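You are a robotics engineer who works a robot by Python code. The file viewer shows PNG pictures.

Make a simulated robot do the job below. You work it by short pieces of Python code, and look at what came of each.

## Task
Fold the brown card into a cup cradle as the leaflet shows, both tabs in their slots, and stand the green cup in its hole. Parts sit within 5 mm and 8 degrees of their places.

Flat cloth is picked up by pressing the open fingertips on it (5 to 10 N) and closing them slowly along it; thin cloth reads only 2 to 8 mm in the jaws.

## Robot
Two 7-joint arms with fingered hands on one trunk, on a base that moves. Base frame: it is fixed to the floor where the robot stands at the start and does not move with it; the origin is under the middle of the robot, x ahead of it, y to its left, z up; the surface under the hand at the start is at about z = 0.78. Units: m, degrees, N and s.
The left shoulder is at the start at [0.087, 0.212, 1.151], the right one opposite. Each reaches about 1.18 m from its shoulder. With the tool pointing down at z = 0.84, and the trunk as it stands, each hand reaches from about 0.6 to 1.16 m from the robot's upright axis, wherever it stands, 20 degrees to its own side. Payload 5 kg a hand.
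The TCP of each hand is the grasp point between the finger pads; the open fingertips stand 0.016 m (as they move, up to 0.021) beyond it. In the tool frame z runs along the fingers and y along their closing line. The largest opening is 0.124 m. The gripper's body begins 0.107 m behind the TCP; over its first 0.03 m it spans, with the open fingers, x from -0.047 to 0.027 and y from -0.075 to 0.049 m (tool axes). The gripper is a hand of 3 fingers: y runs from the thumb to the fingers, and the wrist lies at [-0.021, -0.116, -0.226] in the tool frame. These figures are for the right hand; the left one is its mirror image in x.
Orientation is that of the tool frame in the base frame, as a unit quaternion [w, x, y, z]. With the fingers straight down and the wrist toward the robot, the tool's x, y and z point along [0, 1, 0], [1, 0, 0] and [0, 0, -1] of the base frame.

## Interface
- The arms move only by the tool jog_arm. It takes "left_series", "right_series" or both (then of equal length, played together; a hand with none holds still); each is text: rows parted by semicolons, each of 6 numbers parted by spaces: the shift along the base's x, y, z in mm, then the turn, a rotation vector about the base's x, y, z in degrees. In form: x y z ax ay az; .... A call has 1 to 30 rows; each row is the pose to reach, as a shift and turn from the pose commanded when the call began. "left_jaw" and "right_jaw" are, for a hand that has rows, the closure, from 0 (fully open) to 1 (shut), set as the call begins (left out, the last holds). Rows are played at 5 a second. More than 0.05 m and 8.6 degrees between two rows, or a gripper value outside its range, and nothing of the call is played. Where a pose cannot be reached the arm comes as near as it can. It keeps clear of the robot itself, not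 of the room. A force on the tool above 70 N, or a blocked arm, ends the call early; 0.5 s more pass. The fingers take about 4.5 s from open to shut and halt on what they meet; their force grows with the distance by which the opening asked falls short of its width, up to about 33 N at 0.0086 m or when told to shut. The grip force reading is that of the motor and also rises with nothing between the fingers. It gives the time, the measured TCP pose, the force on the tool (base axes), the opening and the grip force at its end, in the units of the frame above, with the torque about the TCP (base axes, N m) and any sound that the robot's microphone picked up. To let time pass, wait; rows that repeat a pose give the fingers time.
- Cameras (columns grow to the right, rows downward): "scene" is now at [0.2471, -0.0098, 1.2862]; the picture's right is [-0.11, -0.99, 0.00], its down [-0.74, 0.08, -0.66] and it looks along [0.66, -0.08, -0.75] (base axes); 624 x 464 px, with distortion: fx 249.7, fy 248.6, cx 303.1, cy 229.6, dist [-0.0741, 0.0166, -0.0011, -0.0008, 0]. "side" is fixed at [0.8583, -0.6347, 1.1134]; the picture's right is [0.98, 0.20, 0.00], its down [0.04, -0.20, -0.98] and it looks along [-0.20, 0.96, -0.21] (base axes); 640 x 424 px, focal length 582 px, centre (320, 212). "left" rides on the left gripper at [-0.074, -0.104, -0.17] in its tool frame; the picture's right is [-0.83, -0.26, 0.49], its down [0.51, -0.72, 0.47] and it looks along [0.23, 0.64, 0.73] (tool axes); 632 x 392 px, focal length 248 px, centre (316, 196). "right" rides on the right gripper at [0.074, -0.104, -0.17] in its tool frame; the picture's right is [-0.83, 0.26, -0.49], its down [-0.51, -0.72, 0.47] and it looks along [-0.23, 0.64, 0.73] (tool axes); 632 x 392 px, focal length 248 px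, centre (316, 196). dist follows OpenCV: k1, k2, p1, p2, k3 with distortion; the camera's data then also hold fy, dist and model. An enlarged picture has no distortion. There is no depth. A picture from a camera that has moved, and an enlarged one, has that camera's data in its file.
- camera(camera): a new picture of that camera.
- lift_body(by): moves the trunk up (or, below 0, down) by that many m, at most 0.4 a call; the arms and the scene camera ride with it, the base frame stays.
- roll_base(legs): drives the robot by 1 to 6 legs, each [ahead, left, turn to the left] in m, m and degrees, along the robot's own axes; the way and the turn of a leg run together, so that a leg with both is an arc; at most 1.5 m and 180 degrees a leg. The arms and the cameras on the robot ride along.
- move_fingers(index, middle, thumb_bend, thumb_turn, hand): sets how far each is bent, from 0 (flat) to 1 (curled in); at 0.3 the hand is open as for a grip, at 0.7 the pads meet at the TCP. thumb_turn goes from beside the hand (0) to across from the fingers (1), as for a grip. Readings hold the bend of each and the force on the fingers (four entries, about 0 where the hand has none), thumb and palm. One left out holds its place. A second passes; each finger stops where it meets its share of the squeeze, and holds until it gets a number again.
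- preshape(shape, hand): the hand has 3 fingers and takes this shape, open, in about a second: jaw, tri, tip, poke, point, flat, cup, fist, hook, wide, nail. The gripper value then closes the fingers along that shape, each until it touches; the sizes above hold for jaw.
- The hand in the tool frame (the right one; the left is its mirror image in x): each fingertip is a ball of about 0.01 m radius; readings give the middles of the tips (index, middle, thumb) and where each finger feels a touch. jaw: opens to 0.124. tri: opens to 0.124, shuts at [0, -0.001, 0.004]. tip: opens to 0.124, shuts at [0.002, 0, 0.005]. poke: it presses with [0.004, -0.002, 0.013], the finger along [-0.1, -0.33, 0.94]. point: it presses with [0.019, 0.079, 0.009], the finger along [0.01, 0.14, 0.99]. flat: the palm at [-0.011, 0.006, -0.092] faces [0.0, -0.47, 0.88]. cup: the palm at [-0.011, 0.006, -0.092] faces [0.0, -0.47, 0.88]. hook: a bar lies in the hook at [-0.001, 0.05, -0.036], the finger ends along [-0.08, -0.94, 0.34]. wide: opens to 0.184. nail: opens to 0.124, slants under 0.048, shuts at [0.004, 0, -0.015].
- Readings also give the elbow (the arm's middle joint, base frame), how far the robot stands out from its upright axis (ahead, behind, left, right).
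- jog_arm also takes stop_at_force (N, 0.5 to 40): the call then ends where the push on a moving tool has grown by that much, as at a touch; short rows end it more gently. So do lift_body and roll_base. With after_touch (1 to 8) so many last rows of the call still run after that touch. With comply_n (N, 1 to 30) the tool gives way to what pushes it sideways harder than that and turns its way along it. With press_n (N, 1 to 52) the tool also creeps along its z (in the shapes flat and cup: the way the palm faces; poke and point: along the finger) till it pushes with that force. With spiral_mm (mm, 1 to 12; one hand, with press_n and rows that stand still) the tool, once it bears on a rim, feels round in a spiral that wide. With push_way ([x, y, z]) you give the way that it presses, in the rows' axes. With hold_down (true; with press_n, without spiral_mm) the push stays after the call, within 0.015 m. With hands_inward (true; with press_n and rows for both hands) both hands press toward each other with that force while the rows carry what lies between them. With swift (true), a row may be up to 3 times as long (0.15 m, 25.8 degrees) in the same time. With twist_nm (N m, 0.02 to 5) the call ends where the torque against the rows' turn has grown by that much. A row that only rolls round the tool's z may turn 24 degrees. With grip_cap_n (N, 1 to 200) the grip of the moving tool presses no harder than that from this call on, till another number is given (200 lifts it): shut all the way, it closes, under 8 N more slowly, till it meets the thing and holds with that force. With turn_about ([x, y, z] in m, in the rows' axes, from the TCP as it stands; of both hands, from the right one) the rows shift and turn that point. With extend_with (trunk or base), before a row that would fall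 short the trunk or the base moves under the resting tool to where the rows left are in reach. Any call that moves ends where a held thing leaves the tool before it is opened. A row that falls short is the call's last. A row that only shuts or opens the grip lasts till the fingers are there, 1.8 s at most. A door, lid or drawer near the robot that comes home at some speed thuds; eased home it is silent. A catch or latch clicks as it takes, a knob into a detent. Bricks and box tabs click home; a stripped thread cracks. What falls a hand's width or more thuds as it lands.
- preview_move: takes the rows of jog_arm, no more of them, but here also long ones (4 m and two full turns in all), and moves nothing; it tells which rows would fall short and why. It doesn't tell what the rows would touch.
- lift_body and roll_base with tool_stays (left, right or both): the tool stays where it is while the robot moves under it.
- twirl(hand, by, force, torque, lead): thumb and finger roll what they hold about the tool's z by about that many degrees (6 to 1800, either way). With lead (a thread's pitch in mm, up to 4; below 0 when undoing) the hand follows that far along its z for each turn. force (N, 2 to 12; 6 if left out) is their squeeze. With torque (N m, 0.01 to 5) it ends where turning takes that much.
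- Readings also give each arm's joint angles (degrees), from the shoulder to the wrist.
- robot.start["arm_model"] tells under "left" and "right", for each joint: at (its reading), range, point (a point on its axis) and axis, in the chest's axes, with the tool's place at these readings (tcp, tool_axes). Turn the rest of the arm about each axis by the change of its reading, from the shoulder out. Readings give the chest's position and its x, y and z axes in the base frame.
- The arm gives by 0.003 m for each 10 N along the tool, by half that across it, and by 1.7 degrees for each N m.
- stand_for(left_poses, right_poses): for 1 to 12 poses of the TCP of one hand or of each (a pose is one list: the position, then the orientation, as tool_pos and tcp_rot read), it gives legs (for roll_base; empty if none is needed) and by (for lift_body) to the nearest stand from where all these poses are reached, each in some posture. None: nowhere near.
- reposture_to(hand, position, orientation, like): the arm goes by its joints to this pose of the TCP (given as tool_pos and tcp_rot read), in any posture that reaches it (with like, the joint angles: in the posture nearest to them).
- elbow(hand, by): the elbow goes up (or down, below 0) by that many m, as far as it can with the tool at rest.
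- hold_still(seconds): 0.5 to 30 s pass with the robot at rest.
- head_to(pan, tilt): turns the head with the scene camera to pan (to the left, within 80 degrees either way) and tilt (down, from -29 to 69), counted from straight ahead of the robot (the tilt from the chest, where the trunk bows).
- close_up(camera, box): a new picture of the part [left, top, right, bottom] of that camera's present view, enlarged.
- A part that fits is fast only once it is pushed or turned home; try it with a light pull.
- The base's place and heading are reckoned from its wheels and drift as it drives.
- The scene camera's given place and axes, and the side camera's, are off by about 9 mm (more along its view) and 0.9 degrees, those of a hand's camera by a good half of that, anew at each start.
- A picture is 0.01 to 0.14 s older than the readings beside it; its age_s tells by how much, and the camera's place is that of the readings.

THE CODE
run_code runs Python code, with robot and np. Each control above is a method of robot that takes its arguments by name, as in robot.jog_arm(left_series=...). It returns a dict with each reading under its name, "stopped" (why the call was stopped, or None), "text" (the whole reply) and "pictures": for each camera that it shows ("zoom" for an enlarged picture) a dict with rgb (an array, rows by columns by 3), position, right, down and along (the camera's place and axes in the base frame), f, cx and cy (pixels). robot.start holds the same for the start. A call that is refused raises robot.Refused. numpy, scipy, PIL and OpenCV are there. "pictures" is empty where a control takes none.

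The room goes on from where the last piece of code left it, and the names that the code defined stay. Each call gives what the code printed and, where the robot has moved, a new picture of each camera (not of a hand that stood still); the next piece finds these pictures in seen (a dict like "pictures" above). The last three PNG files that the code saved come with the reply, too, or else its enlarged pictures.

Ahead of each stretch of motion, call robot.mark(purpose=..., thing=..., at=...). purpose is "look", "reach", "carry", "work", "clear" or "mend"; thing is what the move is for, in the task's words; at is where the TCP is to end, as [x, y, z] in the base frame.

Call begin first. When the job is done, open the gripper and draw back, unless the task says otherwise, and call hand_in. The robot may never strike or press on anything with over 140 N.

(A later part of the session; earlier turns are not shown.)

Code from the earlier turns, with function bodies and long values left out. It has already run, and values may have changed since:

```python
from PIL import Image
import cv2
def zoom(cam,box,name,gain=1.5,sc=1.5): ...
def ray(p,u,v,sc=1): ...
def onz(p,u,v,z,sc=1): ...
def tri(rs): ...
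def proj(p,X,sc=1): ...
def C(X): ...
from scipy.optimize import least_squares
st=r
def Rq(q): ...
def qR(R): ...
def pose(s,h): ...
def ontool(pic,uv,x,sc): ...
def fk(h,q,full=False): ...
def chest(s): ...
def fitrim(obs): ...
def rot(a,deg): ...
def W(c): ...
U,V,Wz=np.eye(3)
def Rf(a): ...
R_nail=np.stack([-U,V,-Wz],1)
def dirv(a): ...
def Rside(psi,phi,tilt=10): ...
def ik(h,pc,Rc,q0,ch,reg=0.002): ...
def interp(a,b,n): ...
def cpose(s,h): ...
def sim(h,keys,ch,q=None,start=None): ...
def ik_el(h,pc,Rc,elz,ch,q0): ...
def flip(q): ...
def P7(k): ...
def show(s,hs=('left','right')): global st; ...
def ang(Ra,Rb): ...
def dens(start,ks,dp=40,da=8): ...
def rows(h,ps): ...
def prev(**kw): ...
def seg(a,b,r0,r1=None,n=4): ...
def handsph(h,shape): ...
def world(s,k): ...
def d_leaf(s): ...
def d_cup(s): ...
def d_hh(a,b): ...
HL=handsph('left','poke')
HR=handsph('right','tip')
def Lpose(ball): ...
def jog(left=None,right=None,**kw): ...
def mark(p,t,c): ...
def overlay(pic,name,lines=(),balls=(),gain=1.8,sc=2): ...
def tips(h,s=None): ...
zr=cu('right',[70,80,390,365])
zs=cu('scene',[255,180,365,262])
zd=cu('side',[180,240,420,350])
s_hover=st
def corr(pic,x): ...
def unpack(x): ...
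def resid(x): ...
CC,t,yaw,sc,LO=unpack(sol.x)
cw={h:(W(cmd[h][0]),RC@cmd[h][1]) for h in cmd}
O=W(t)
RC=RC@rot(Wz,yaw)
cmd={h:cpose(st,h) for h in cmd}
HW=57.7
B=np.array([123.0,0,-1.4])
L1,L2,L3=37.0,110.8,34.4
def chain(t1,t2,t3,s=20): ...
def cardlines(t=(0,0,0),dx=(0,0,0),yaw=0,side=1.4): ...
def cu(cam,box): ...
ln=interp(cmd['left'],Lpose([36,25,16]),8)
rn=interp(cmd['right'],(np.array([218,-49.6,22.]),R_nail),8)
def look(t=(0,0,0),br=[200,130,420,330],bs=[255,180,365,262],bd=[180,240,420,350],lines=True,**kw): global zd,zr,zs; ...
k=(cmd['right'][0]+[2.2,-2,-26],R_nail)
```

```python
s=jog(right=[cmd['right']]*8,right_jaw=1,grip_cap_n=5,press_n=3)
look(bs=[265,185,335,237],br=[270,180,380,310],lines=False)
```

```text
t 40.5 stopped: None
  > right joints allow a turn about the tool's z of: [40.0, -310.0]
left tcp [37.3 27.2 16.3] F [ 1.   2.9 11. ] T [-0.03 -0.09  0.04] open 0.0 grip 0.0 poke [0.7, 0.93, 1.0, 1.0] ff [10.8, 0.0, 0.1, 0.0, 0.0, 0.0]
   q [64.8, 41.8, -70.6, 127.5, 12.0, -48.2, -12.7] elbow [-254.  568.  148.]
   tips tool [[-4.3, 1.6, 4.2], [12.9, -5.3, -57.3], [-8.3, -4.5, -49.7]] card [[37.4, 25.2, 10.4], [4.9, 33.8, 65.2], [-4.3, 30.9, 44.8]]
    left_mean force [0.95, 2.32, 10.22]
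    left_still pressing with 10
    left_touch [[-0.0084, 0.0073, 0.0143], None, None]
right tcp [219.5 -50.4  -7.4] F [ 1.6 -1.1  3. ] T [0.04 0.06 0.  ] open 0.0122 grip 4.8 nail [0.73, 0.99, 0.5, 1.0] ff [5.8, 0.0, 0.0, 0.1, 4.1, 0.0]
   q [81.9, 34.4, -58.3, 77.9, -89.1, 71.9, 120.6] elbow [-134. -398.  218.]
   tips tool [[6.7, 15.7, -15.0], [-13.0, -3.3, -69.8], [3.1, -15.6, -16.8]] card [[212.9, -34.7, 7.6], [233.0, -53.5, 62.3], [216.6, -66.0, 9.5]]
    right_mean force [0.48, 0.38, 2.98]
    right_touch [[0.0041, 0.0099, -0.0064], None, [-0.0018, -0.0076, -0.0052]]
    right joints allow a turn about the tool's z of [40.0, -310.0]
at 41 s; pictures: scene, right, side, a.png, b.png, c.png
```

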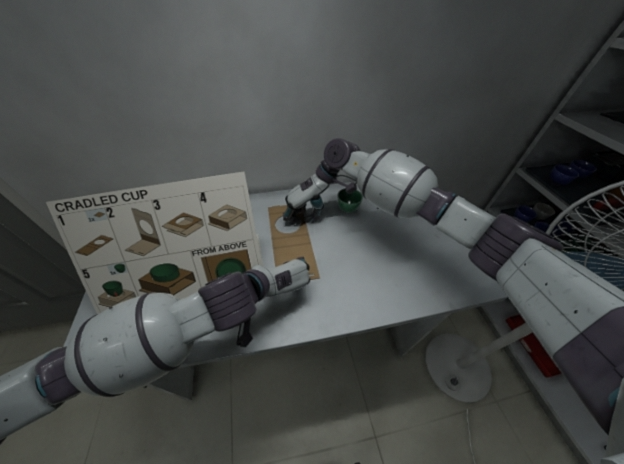

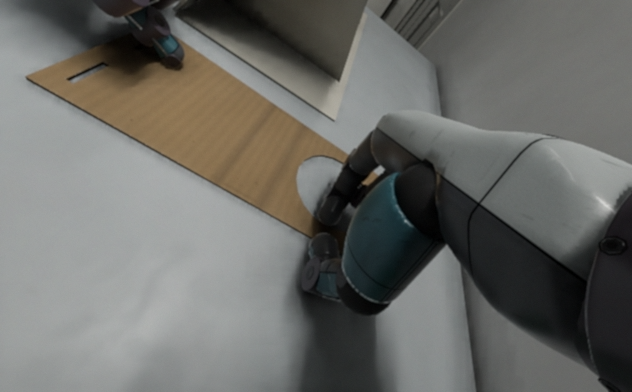

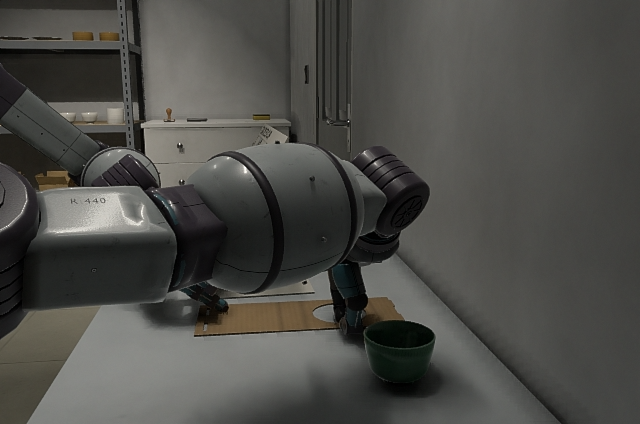

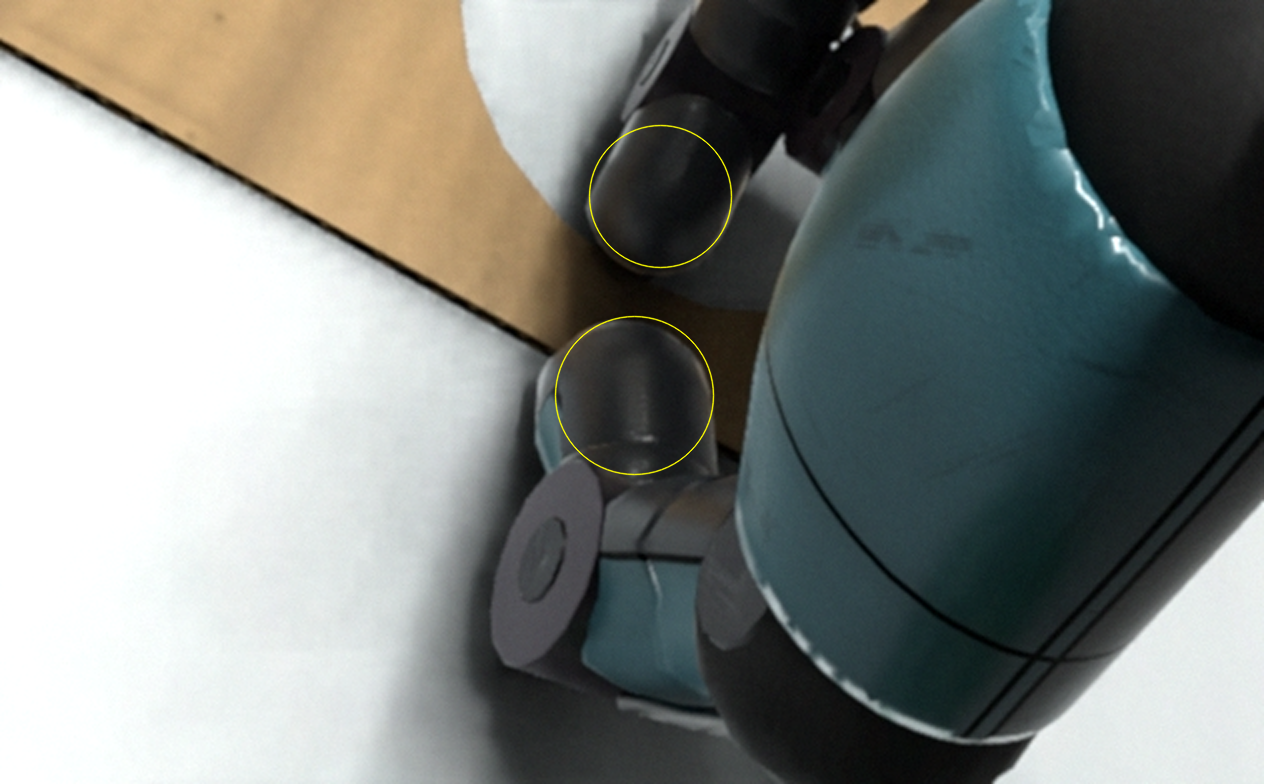

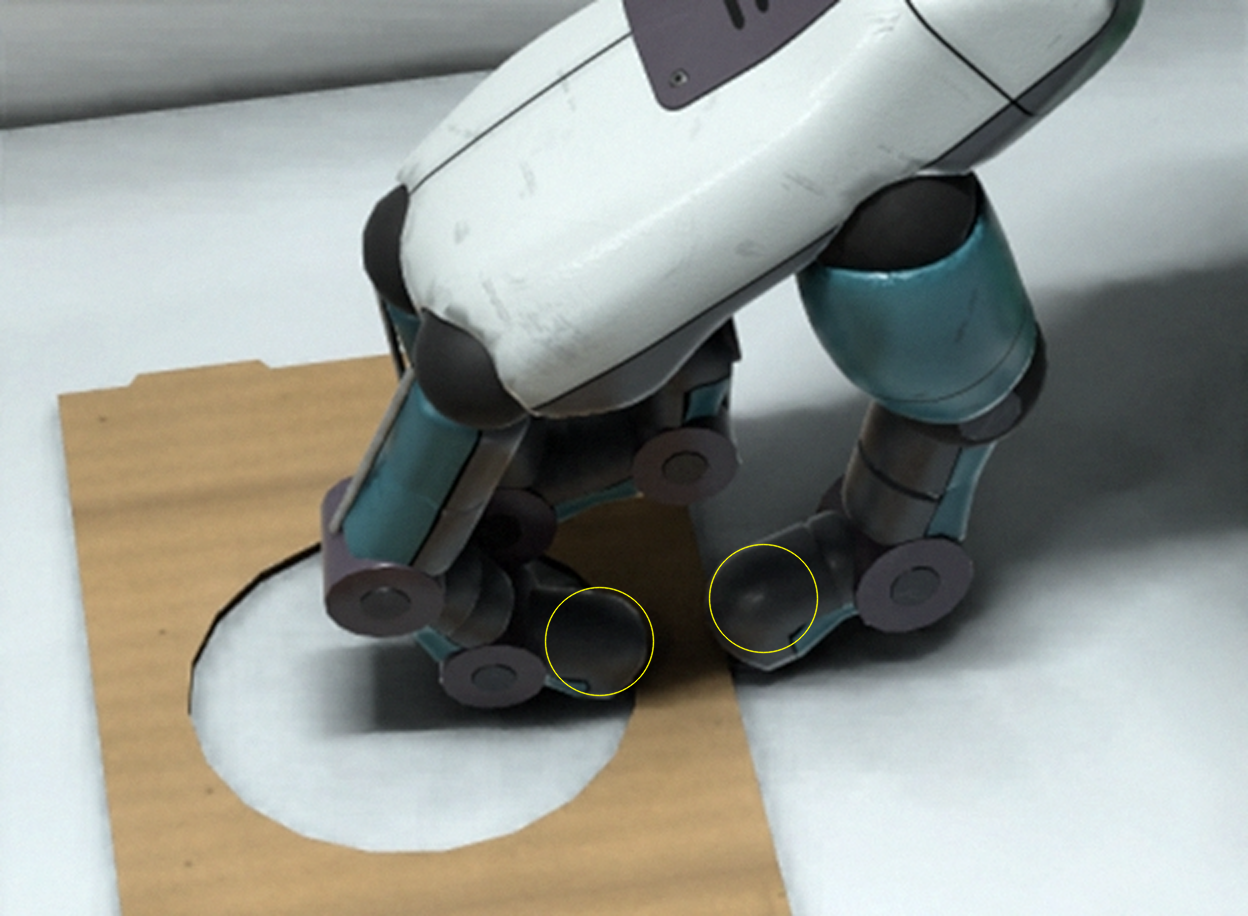

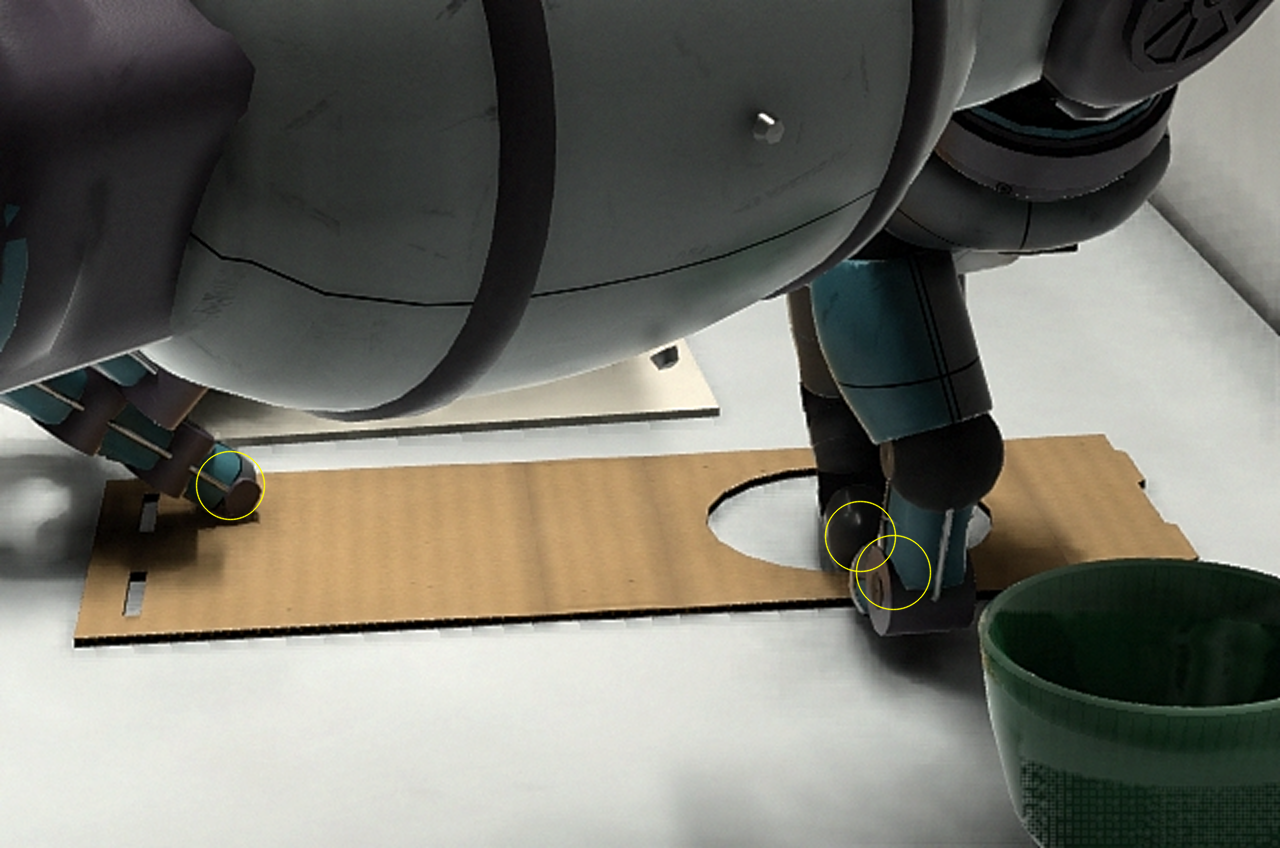

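```python
p_g,R_g=cmd['right'];gp=np.array([216,-50,-1.4]);gt=R_g.T@(gp-p_g);Bh=np.array([123.2,0,-0.7])
def npose(a,b,dr=0):
    X=Bh+Rf(a)@(gp-Bh-[dr,0,0]) if a else gp;R=Rf(b)@R_g if b else R_g
    return (X-R@gt,R)
mark('work','brown card',npose(105,60)[0])
s=jog(right=[npose(a,a) for a in (3,7,12,17,23,30)])
look((30,0,0),br=[150,100,420,330],bd=[180,200,420,360])
```

```text
t 42.3 stopped: None
  > right joints allow a turn about the tool's z of: [60.0, -250.0]
left tcp [37.1 26.9 16.3] F [-1.   2.5  8.6] T [-0.03 -0.04  0.02] open 0.0 grip 0.1 poke [0.69, 0.93, 1.0, 1.0] ff [8.7, 0.0, 0.0, 0.0, 0.0, 0.0]
   q [64.9, 41.9, -70.7, 127.5, 12.2, -48.3, -12.7] elbow [-254.  568.  148.]
   tips tool [[-4.0, 2.5, 5.5], [12.9, -5.3, -57.3], [-7.3, -5.2, -49.2]] card [[38.4, 24.0, 9.8], [4.9, 33.6, 65.2], [-3.5, 31.5, 45.2]]
    left_still pressing with 10
    left_touch [[-0.0068, 0.0095, 0.015], None, None]
right tcp [210.5 -52.2  41. ] F [ 0.1 -0.8 -1. ] T [-0.02  0.01 -0.02] open 0.0114 grip 5.3 nail [0.73, 0.99, 0.5, 1.0] ff [3.0, 0.0, 0.1, 0.0, 3.2, 0.0]
   q [74.8, 45.1, -56.0, 102.4, -109.5, 50.9, 124.2] elbow [-206. -470.  217.]
   tips tool [[6.7, 15.7, -15.0], [-13.0, -3.3, -69.8], [2.5, -16.1, -16.3]] card [[197.3, -36.5, 50.7], [187.2, -55.4, 108.1], [200.3, -68.3, 53.9]]
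    right_touch [[0.0003, 0.0088, -0.007], None, [-0.0022, -0.0078, -0.0065]]
    right joints allow a turn about the tool's z of [60.0, -250.0]
at 42 s; pictures: scene, right, side, a.png, b.png, c.png
```

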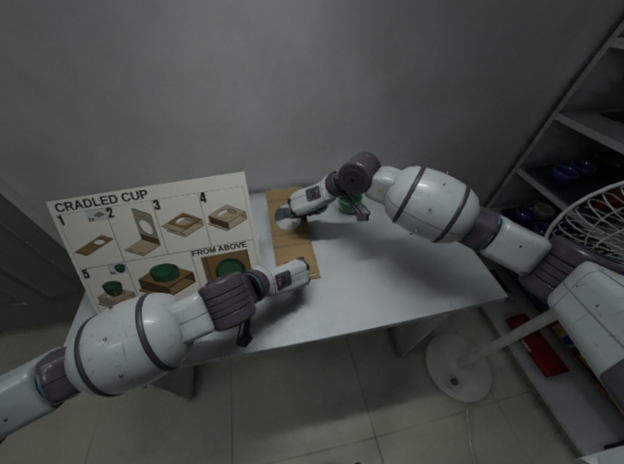

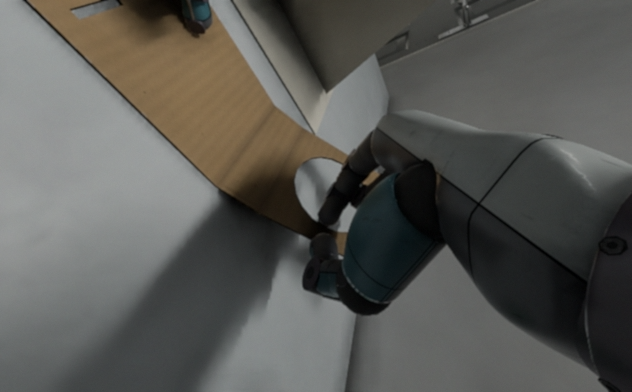

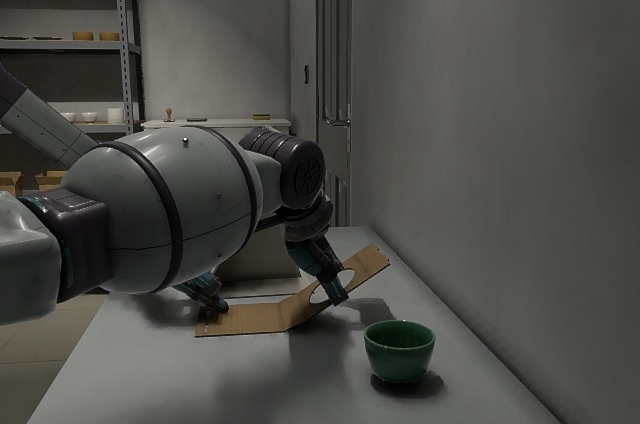

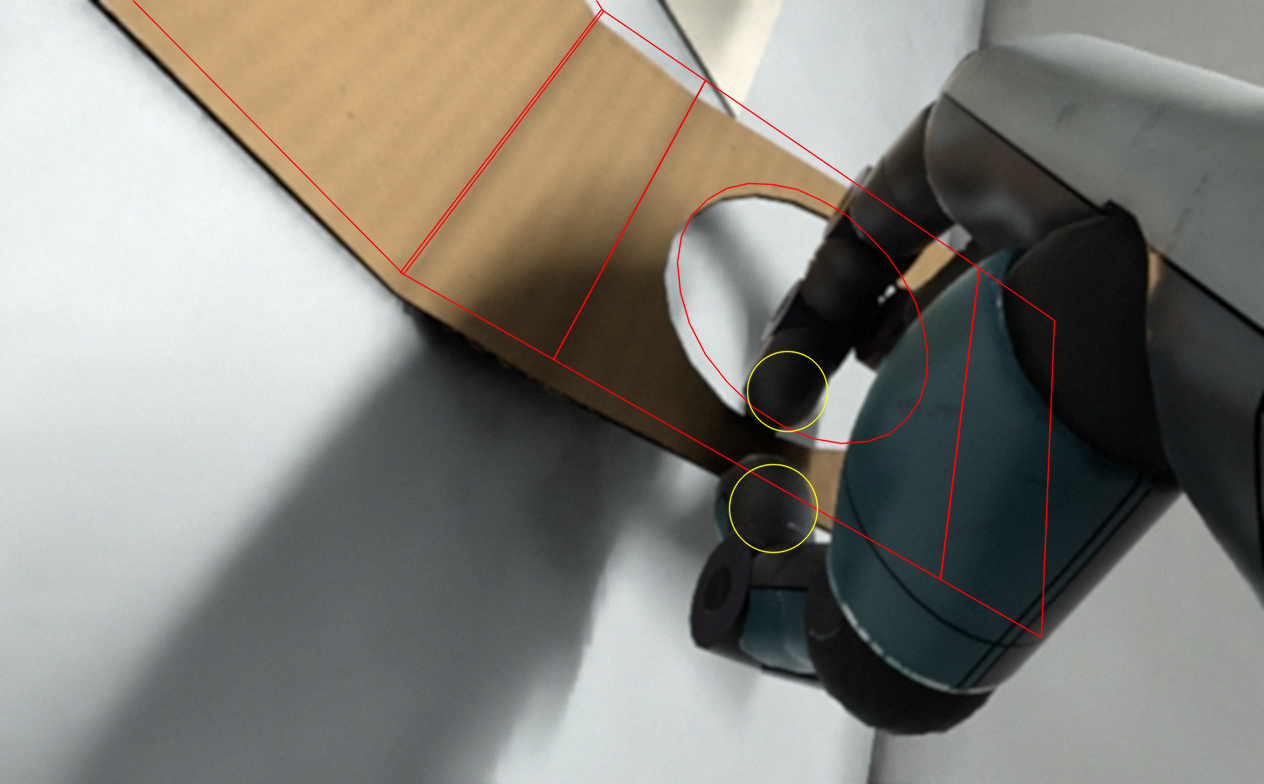

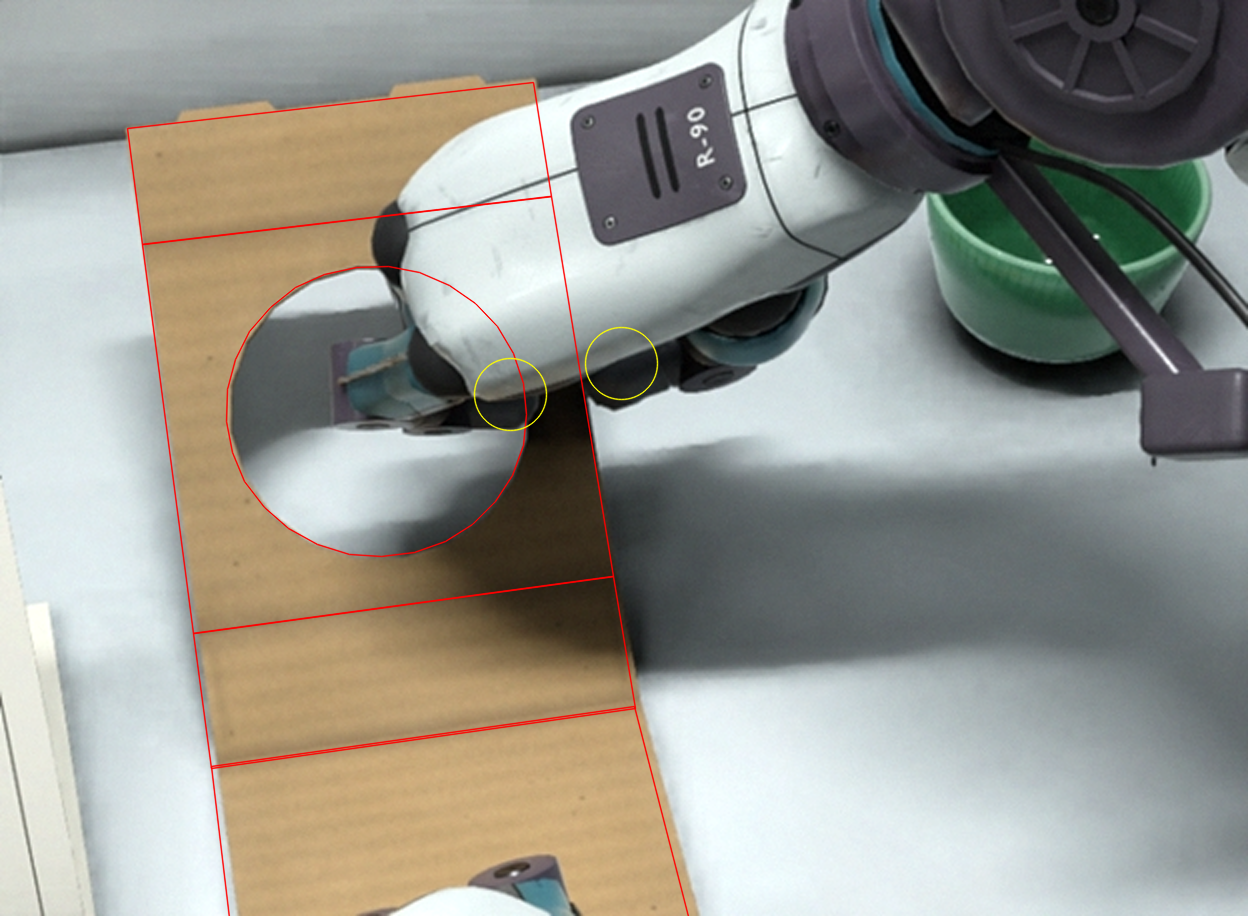

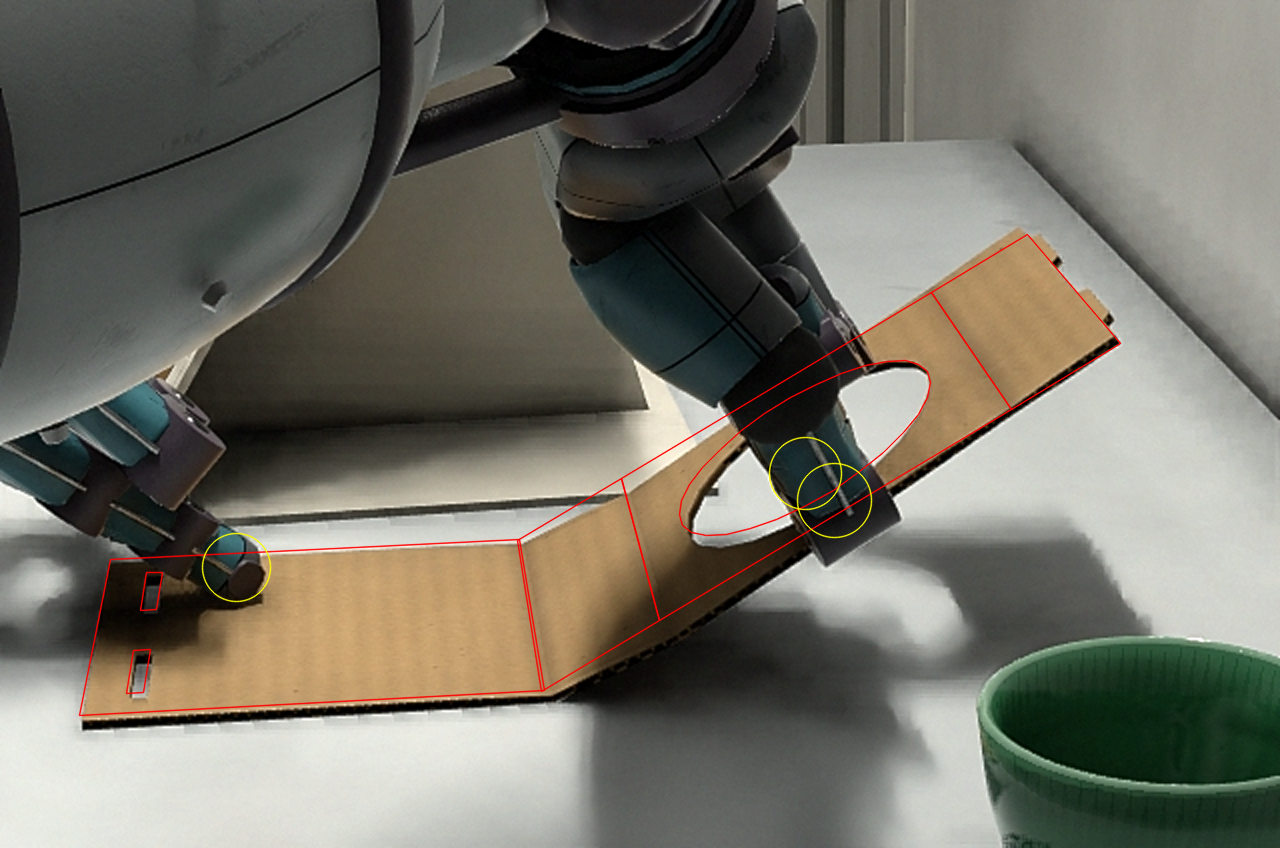

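```python
Lw=world(HL,cpose(st,'left'))
for a in (80,90,100,108):
    print(a,[(b,round(d_hh(Lw,world(HR,npose(a,b))))) for b in (50,55,60,65,70,75)])
# check the sphere model against the picture
def drawsph(pic,Ss,name,gain=1.8,sc=2):
    im=cv2.resize(np.clip(pic['rgb']*gain,0,255).astype(np.uint8),None,fx=sc,fy=sc)
    for s_ in Ss:
        c=proj(pic,W(s_[:3]),sc);rr=s_[3]/1000*pic['f']*sc/((W(s_[:3])-pic['position'])@pic['along'])
        cv2.circle(im,tuple(int(x) for x in c),int(rr),(255,255,0),1)
    Image.fromarray(im).save(name)
drawsph(cu('scene',[190,140,400,350]),np.r_[Lw,world(HR,cpose(st,'right'))],'a.png')
prev(right=[npose(a,30+(a-30)*32/78) for a in np.linspace(38,108,10)])
```

```text
80 [(50, 57), (55, 49), (60, 42), (65, 35), (70, 28), (75, 20)]
90 [(50, 46), (55, 37), (60, 30), (65, 22), (70, 16), (75, 11)]
100 [(50, 32), (55, 25), (60, 17), (65, 10), (70, 3), (75, -2)]
108 [(50, 21), (55, 13), (60, 6), (65, -2), (70, -8), (75, -12)]
every row is in reach
right fingertips at the last pose, as now bent (base frame): [[0.595, 0.118, 0.87], [0.565, 0.087, 0.913], [0.606, 0.088, 0.874]]
at 42 s; pictures: scene, side, a.png
```

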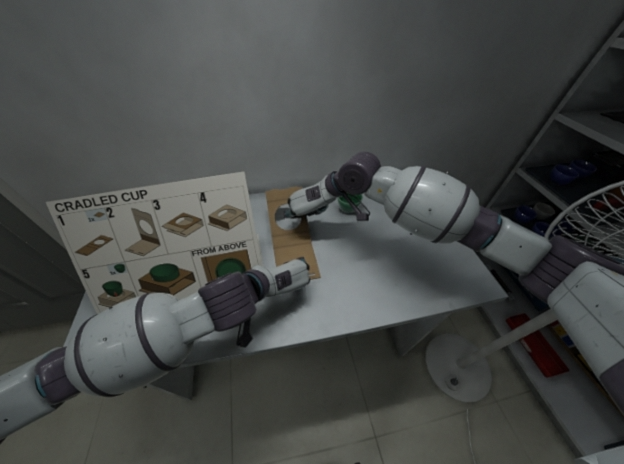

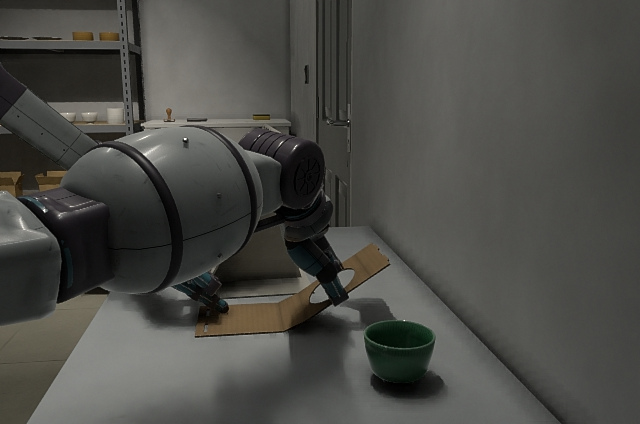

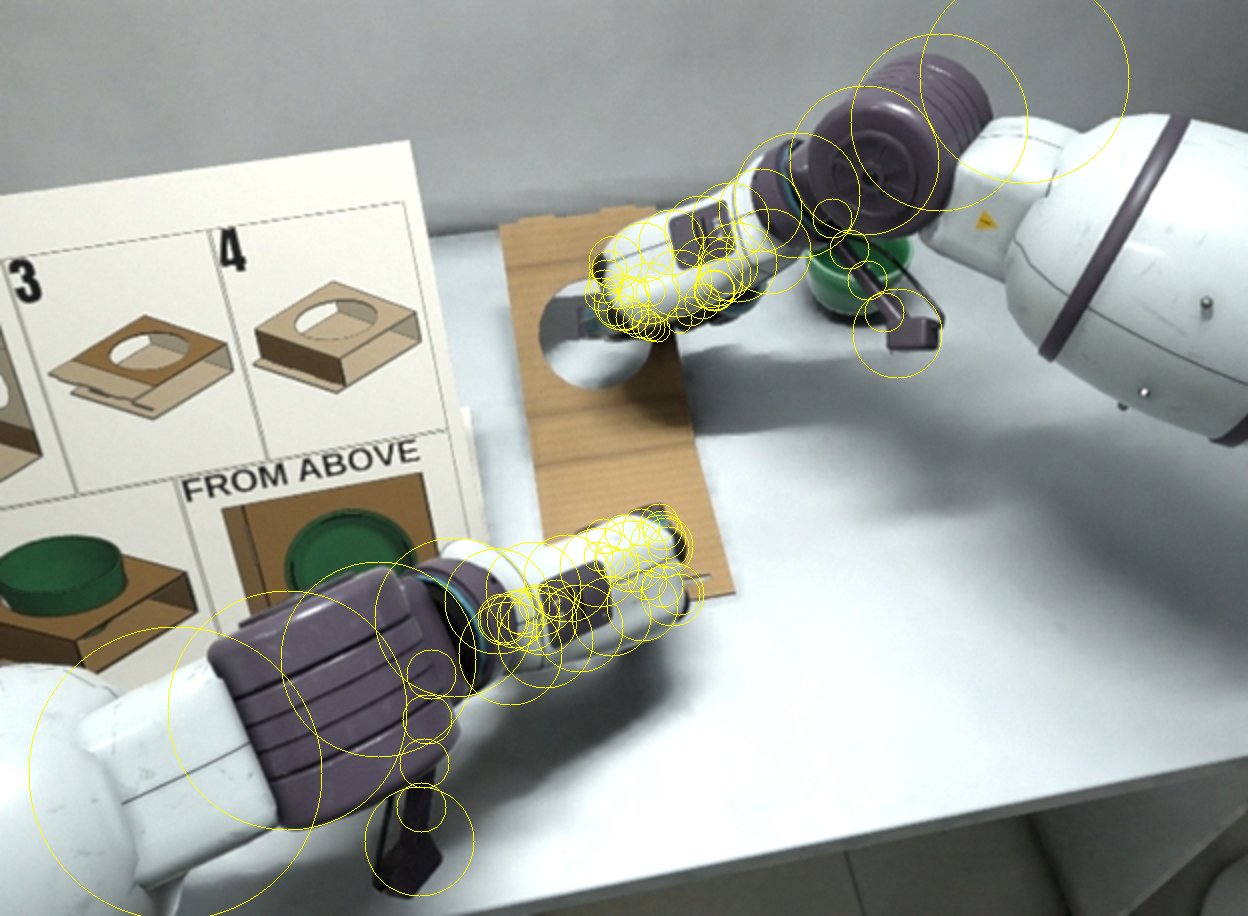

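```python
s=jog(right=[npose(a,b) for a,b in ((38,37.5),(46,45),(54,52),(62,57),(70,61),(78,63),(86,64),(93,64),(100,64))],grip_cap_n=7)
look((95,8,0),br=[100,30,450,330],bs=[245,165,375,275],bd=[160,170,420,360])
```

```text
t 44.7 stopped: stopped in row 9 (right hand): the held thing left the tool; the commanded pose is now the measured one
  > right joints allow a turn about the tool's z of: [70.0, -150.0]
  > stopped in row 9 (right hand): the held thing left the tool; the commanded pose is now the measured one
left tcp [35.  25.5 17.1] F [-1.3  0.5 11.1] T [-0.08 -0.05  0.02] open 0.0 grip 0.1 poke [0.68, 0.93, 1.0, 1.0] ff [10.7, 0.0, 0.1, 0.0, 0.0, 0.0]
   q [64.7, 41.8, -70.7, 127.4, 12.1, -48.0, -12.7] elbow [-254.  568.  148.]
   tips tool [[-4.0, 2.5, 5.5], [12.9, -5.3, -57.3], [-7.3, -5.2, -49.2]] card [[36.3, 22.6, 10.6], [2.8, 32.5, 66.0], [-5.5, 30.4, 46.0]]
    left_still pressing with 10
    left_touch [[-0.0072, 0.0102, 0.0153], None, None]
right tcp [114.7 -50.9  90.8] F [0.  0.  0.6] T [-0.03  0.   -0.01] open 0.0056 grip 0.0 nail [0.74, 0.95, 0.52, 1.0] ff [0.0, 0.0, 0.0, 0.0, 0.0, 0.1]
   q [44.1, 49.1, -37.4, 127.9, -151.9, 35.6, 129.0] elbow [-357. -500.  141.]
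   tips tool [[6.5, 12.7, -15.3], [-12.8, -5.1, -61.5], [3.2, -11.8, -16.9]] card [[98.1, -38.2, 91.7], [65.2, -56.0, 129.5], [98.2, -62.7, 95.4]]
    right joints allow a turn about the tool's z of [70.0, -150.0]
at 45 s; pictures: scene, right, side, a.png, b.png, c.png
```

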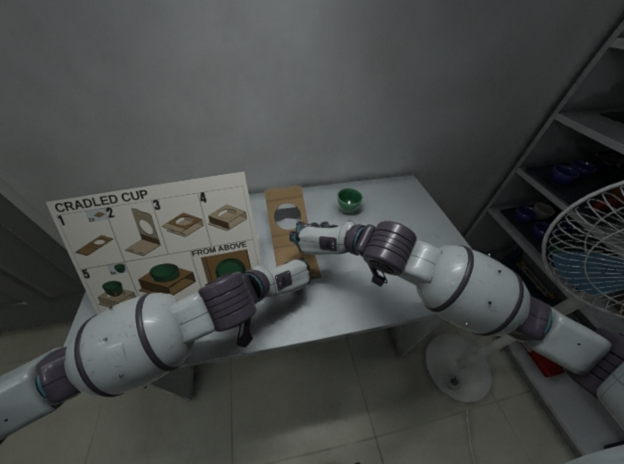

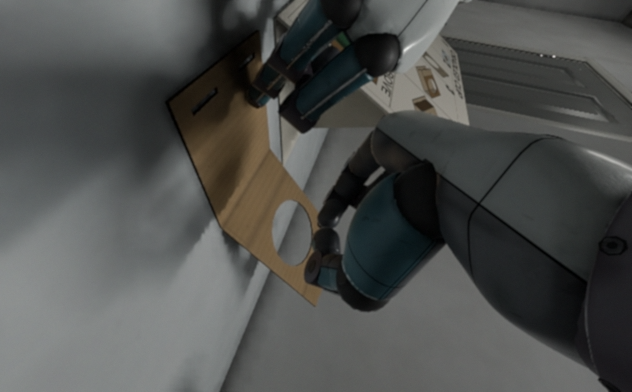

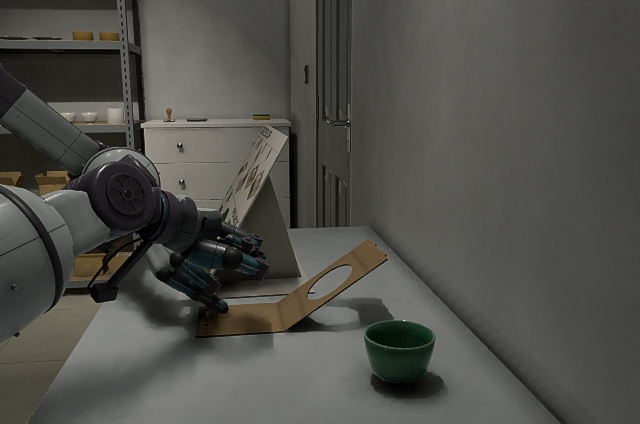

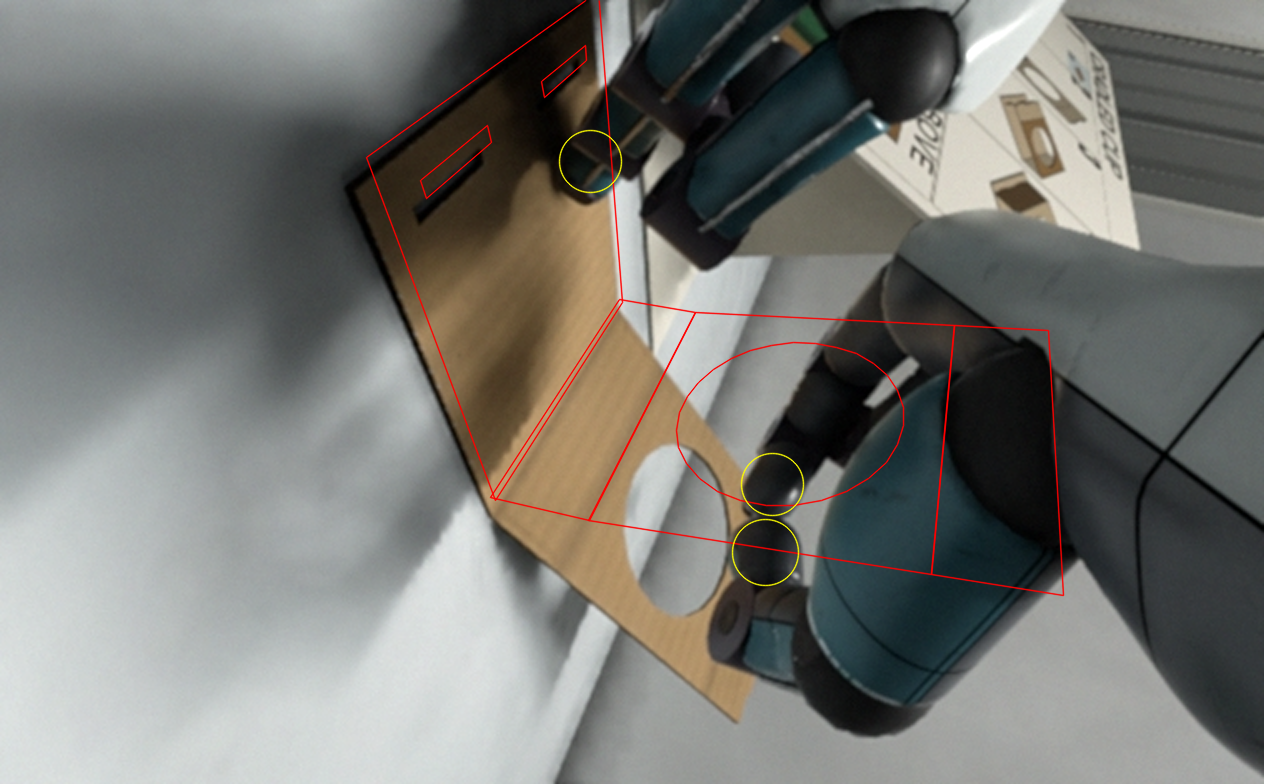

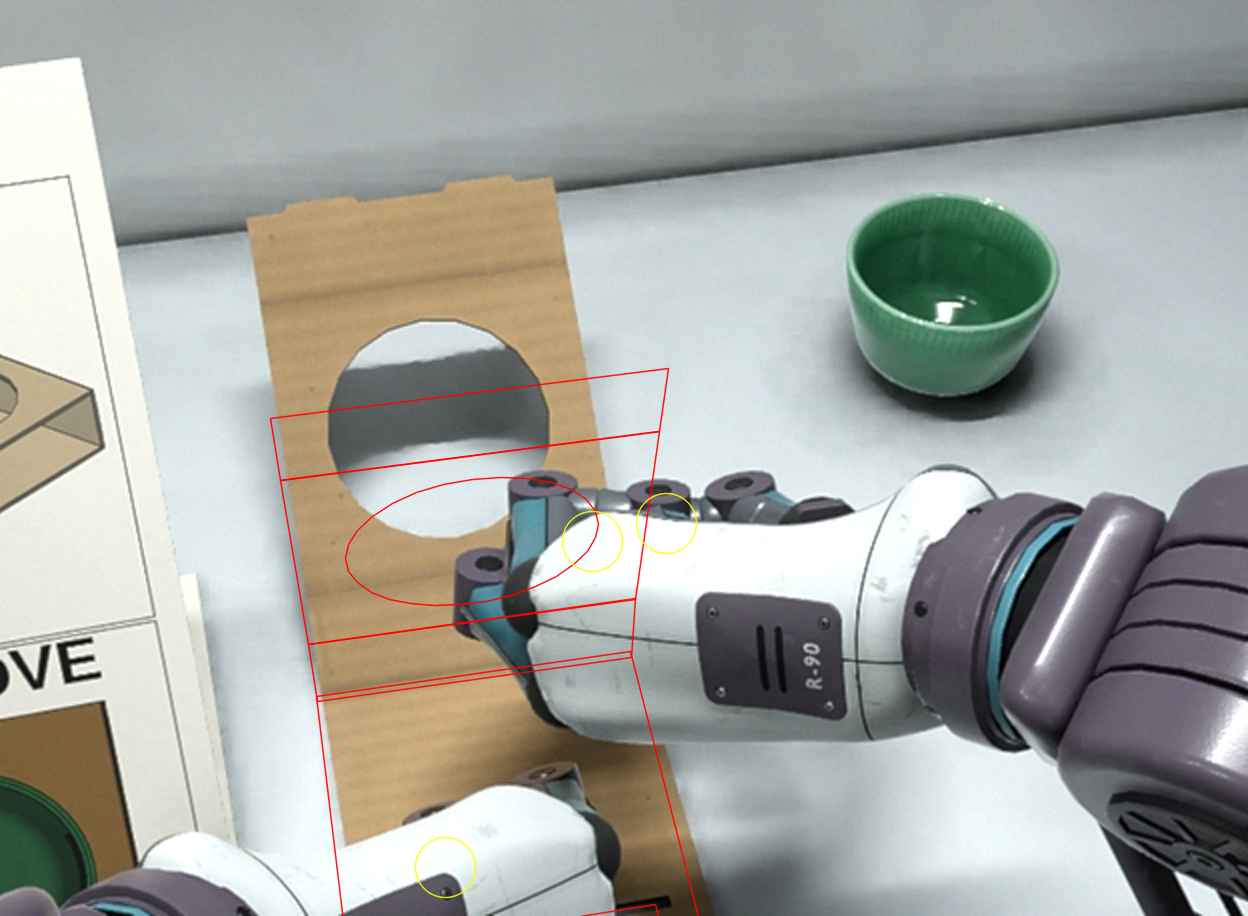

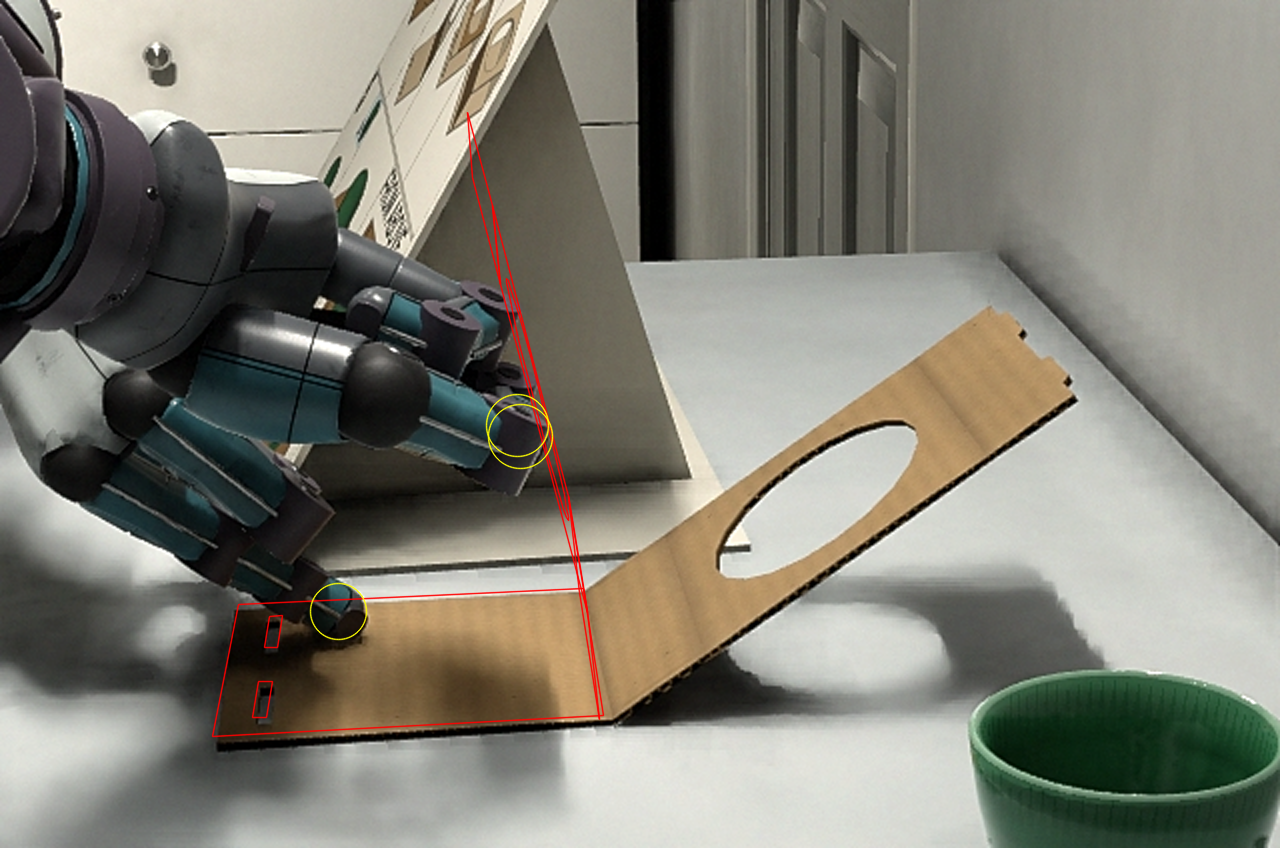

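```python
def cpt(x,pan,s,vv,n):
    # point on panel pan (0 base..3 tab wall), s along it, vv across, n off the mid-plane (inner +)
    t=x[3:6];Cc,D,E=chain(*t);P=[np.array([0,0,-1.4]),B,Cc,D][pan];a=[0,t[0],t[0]+t[1],sum(t)][pan]
    X=P+s*dirv(a)+n*dirv(a+90)+vv*V
    return cv2.Rodrigues(np.radians([0,0,x[2]]))[0]@X+[x[0],x[1],0]
def fitcard(obs,x0,wt=(.02,)*6):
    def res(x):
        out=[]
        for pic,uv,a in obs:
            X=W(cpt(x,*a));out+=list((proj(pic,X,2)-uv)/2/pic['f']*((X-pic['position'])@pic['along'])*1000)
        return np.r_[out,(x-x0)*wt]
    s=least_squares(res,np.array(x0,float));print('card',s.x.round(2),'res',s.fun[:-6].round(1));return s.x
obs=[(zd,(218,743),(0,0,-HW,1.4)),(zd,(612,721),(1,0,-HW,0)),(zd,(586,593),(1,0,HW,1.4)),(zd,(990,307),(3,L3,HW,1.4)),(zd,(1073,395),(3,L3,-HW,1.4)),
(zs,(246,217),(3,L3,HW,1.4)),(zs,(553,178),(3,L3,-HW,1.4)),(zr,(354,189),(0,0,-HW,1.4)),(zr,(738,722),(3,L3,-HW,1.4)),(zr,(617,310),(1,0,HW,1.4)),(zr,(493,517),(1,0,-HW,0)),(zd,(817,500),(2,L2/2,0,1.4)),(zs,(439,429),(2,L2/2,0,1.4))]
xc=fitcard(obs,[0,0,0,36,0,0],(.02,.02,.02,.02,.02,1))
print(C(np.array([0.8207,0.0105,0.8331])))
o1=(zs,2,[(847,262),(940,194),(1058,270),(960,334),(880,314),(1030,313),(880,210),(1020,219)])
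o2=(zd,2,[(970,722),(1120,670),(1140,793),(1020,768),(1240,780),(1030,681),(1230,685)])
x,e=fitrim([o1,o2]);CUP=C(x[:3]);print(CUP,x[3],e)
print('wall',C(onz(zs,800,163,O[2]-.003,2)),C(onz(zd,1200,460,O[2]-.003,2)))
```

```text
card [ 1.42 -6.73  1.65 26.43  9.08 -0.28] res [ 0.7  0.3  0.5  0.4 -1.9 -0.4  0.8 -0.5  1.6 -0.4  1.3 -0.8  0.2 -1.2 -0.7 -0.4  0.9 -1.   0.8 -2.4 -1.6 -2.   1.4  1.1  0.9 -0.5]
[ 264.1635 -210.4912   51.0874]
[ 252.6062 -211.4374   54.2663] 0.04125535231365978 0.0024005715186074666
wall [ 395.5731 -192.0879   -3.    ] [391.65   184.4953  -3.    ]
at 45 s; pictures: none, as the robot has not moved
```

```python
print(st['robot x, y, heading'],st['chest position'],st['chest axes'],s_hover['robot x, y, heading'],s_hover['chest position'],s_hover['chest axes'])
za=cu('side',[270,230,410,340]);overlay(za,'a.png',cardlines((36,-2,0),(0,-4,0),0.8),[],1.8)
zb=cu('side',[185,280,305,350]);overlay(zb,'b.png',cardlines((36,-2,0),(0,-4,0),0.8),[tips('left')[0]+LO],3)
zl=cu('left',[290,140,400,290]);overlay(zl,'c.png',cardlines((36,-2,0),np.array((0,-4,0))-LO,0.8),[tips('left')[0]],3)
```

```text
[-0.0445, -0.0084, 19.9] [0.0083, 0.0107, 1.2394] [[0.8316, 0.2986, -0.4683], [-0.338, 0.9411, -0.0001], [0.4407, 0.1584, 0.8836]] [-0.0445, -0.0084, 19.9] [0.0085, 0.0112, 1.2393] [[0.831, 0.2984, -0.4694], [-0.338, 0.9412, 0.0], [0.4418, 0.1587, 0.883]]
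at 45 s; pictures: a.png, b.png, c.png
```

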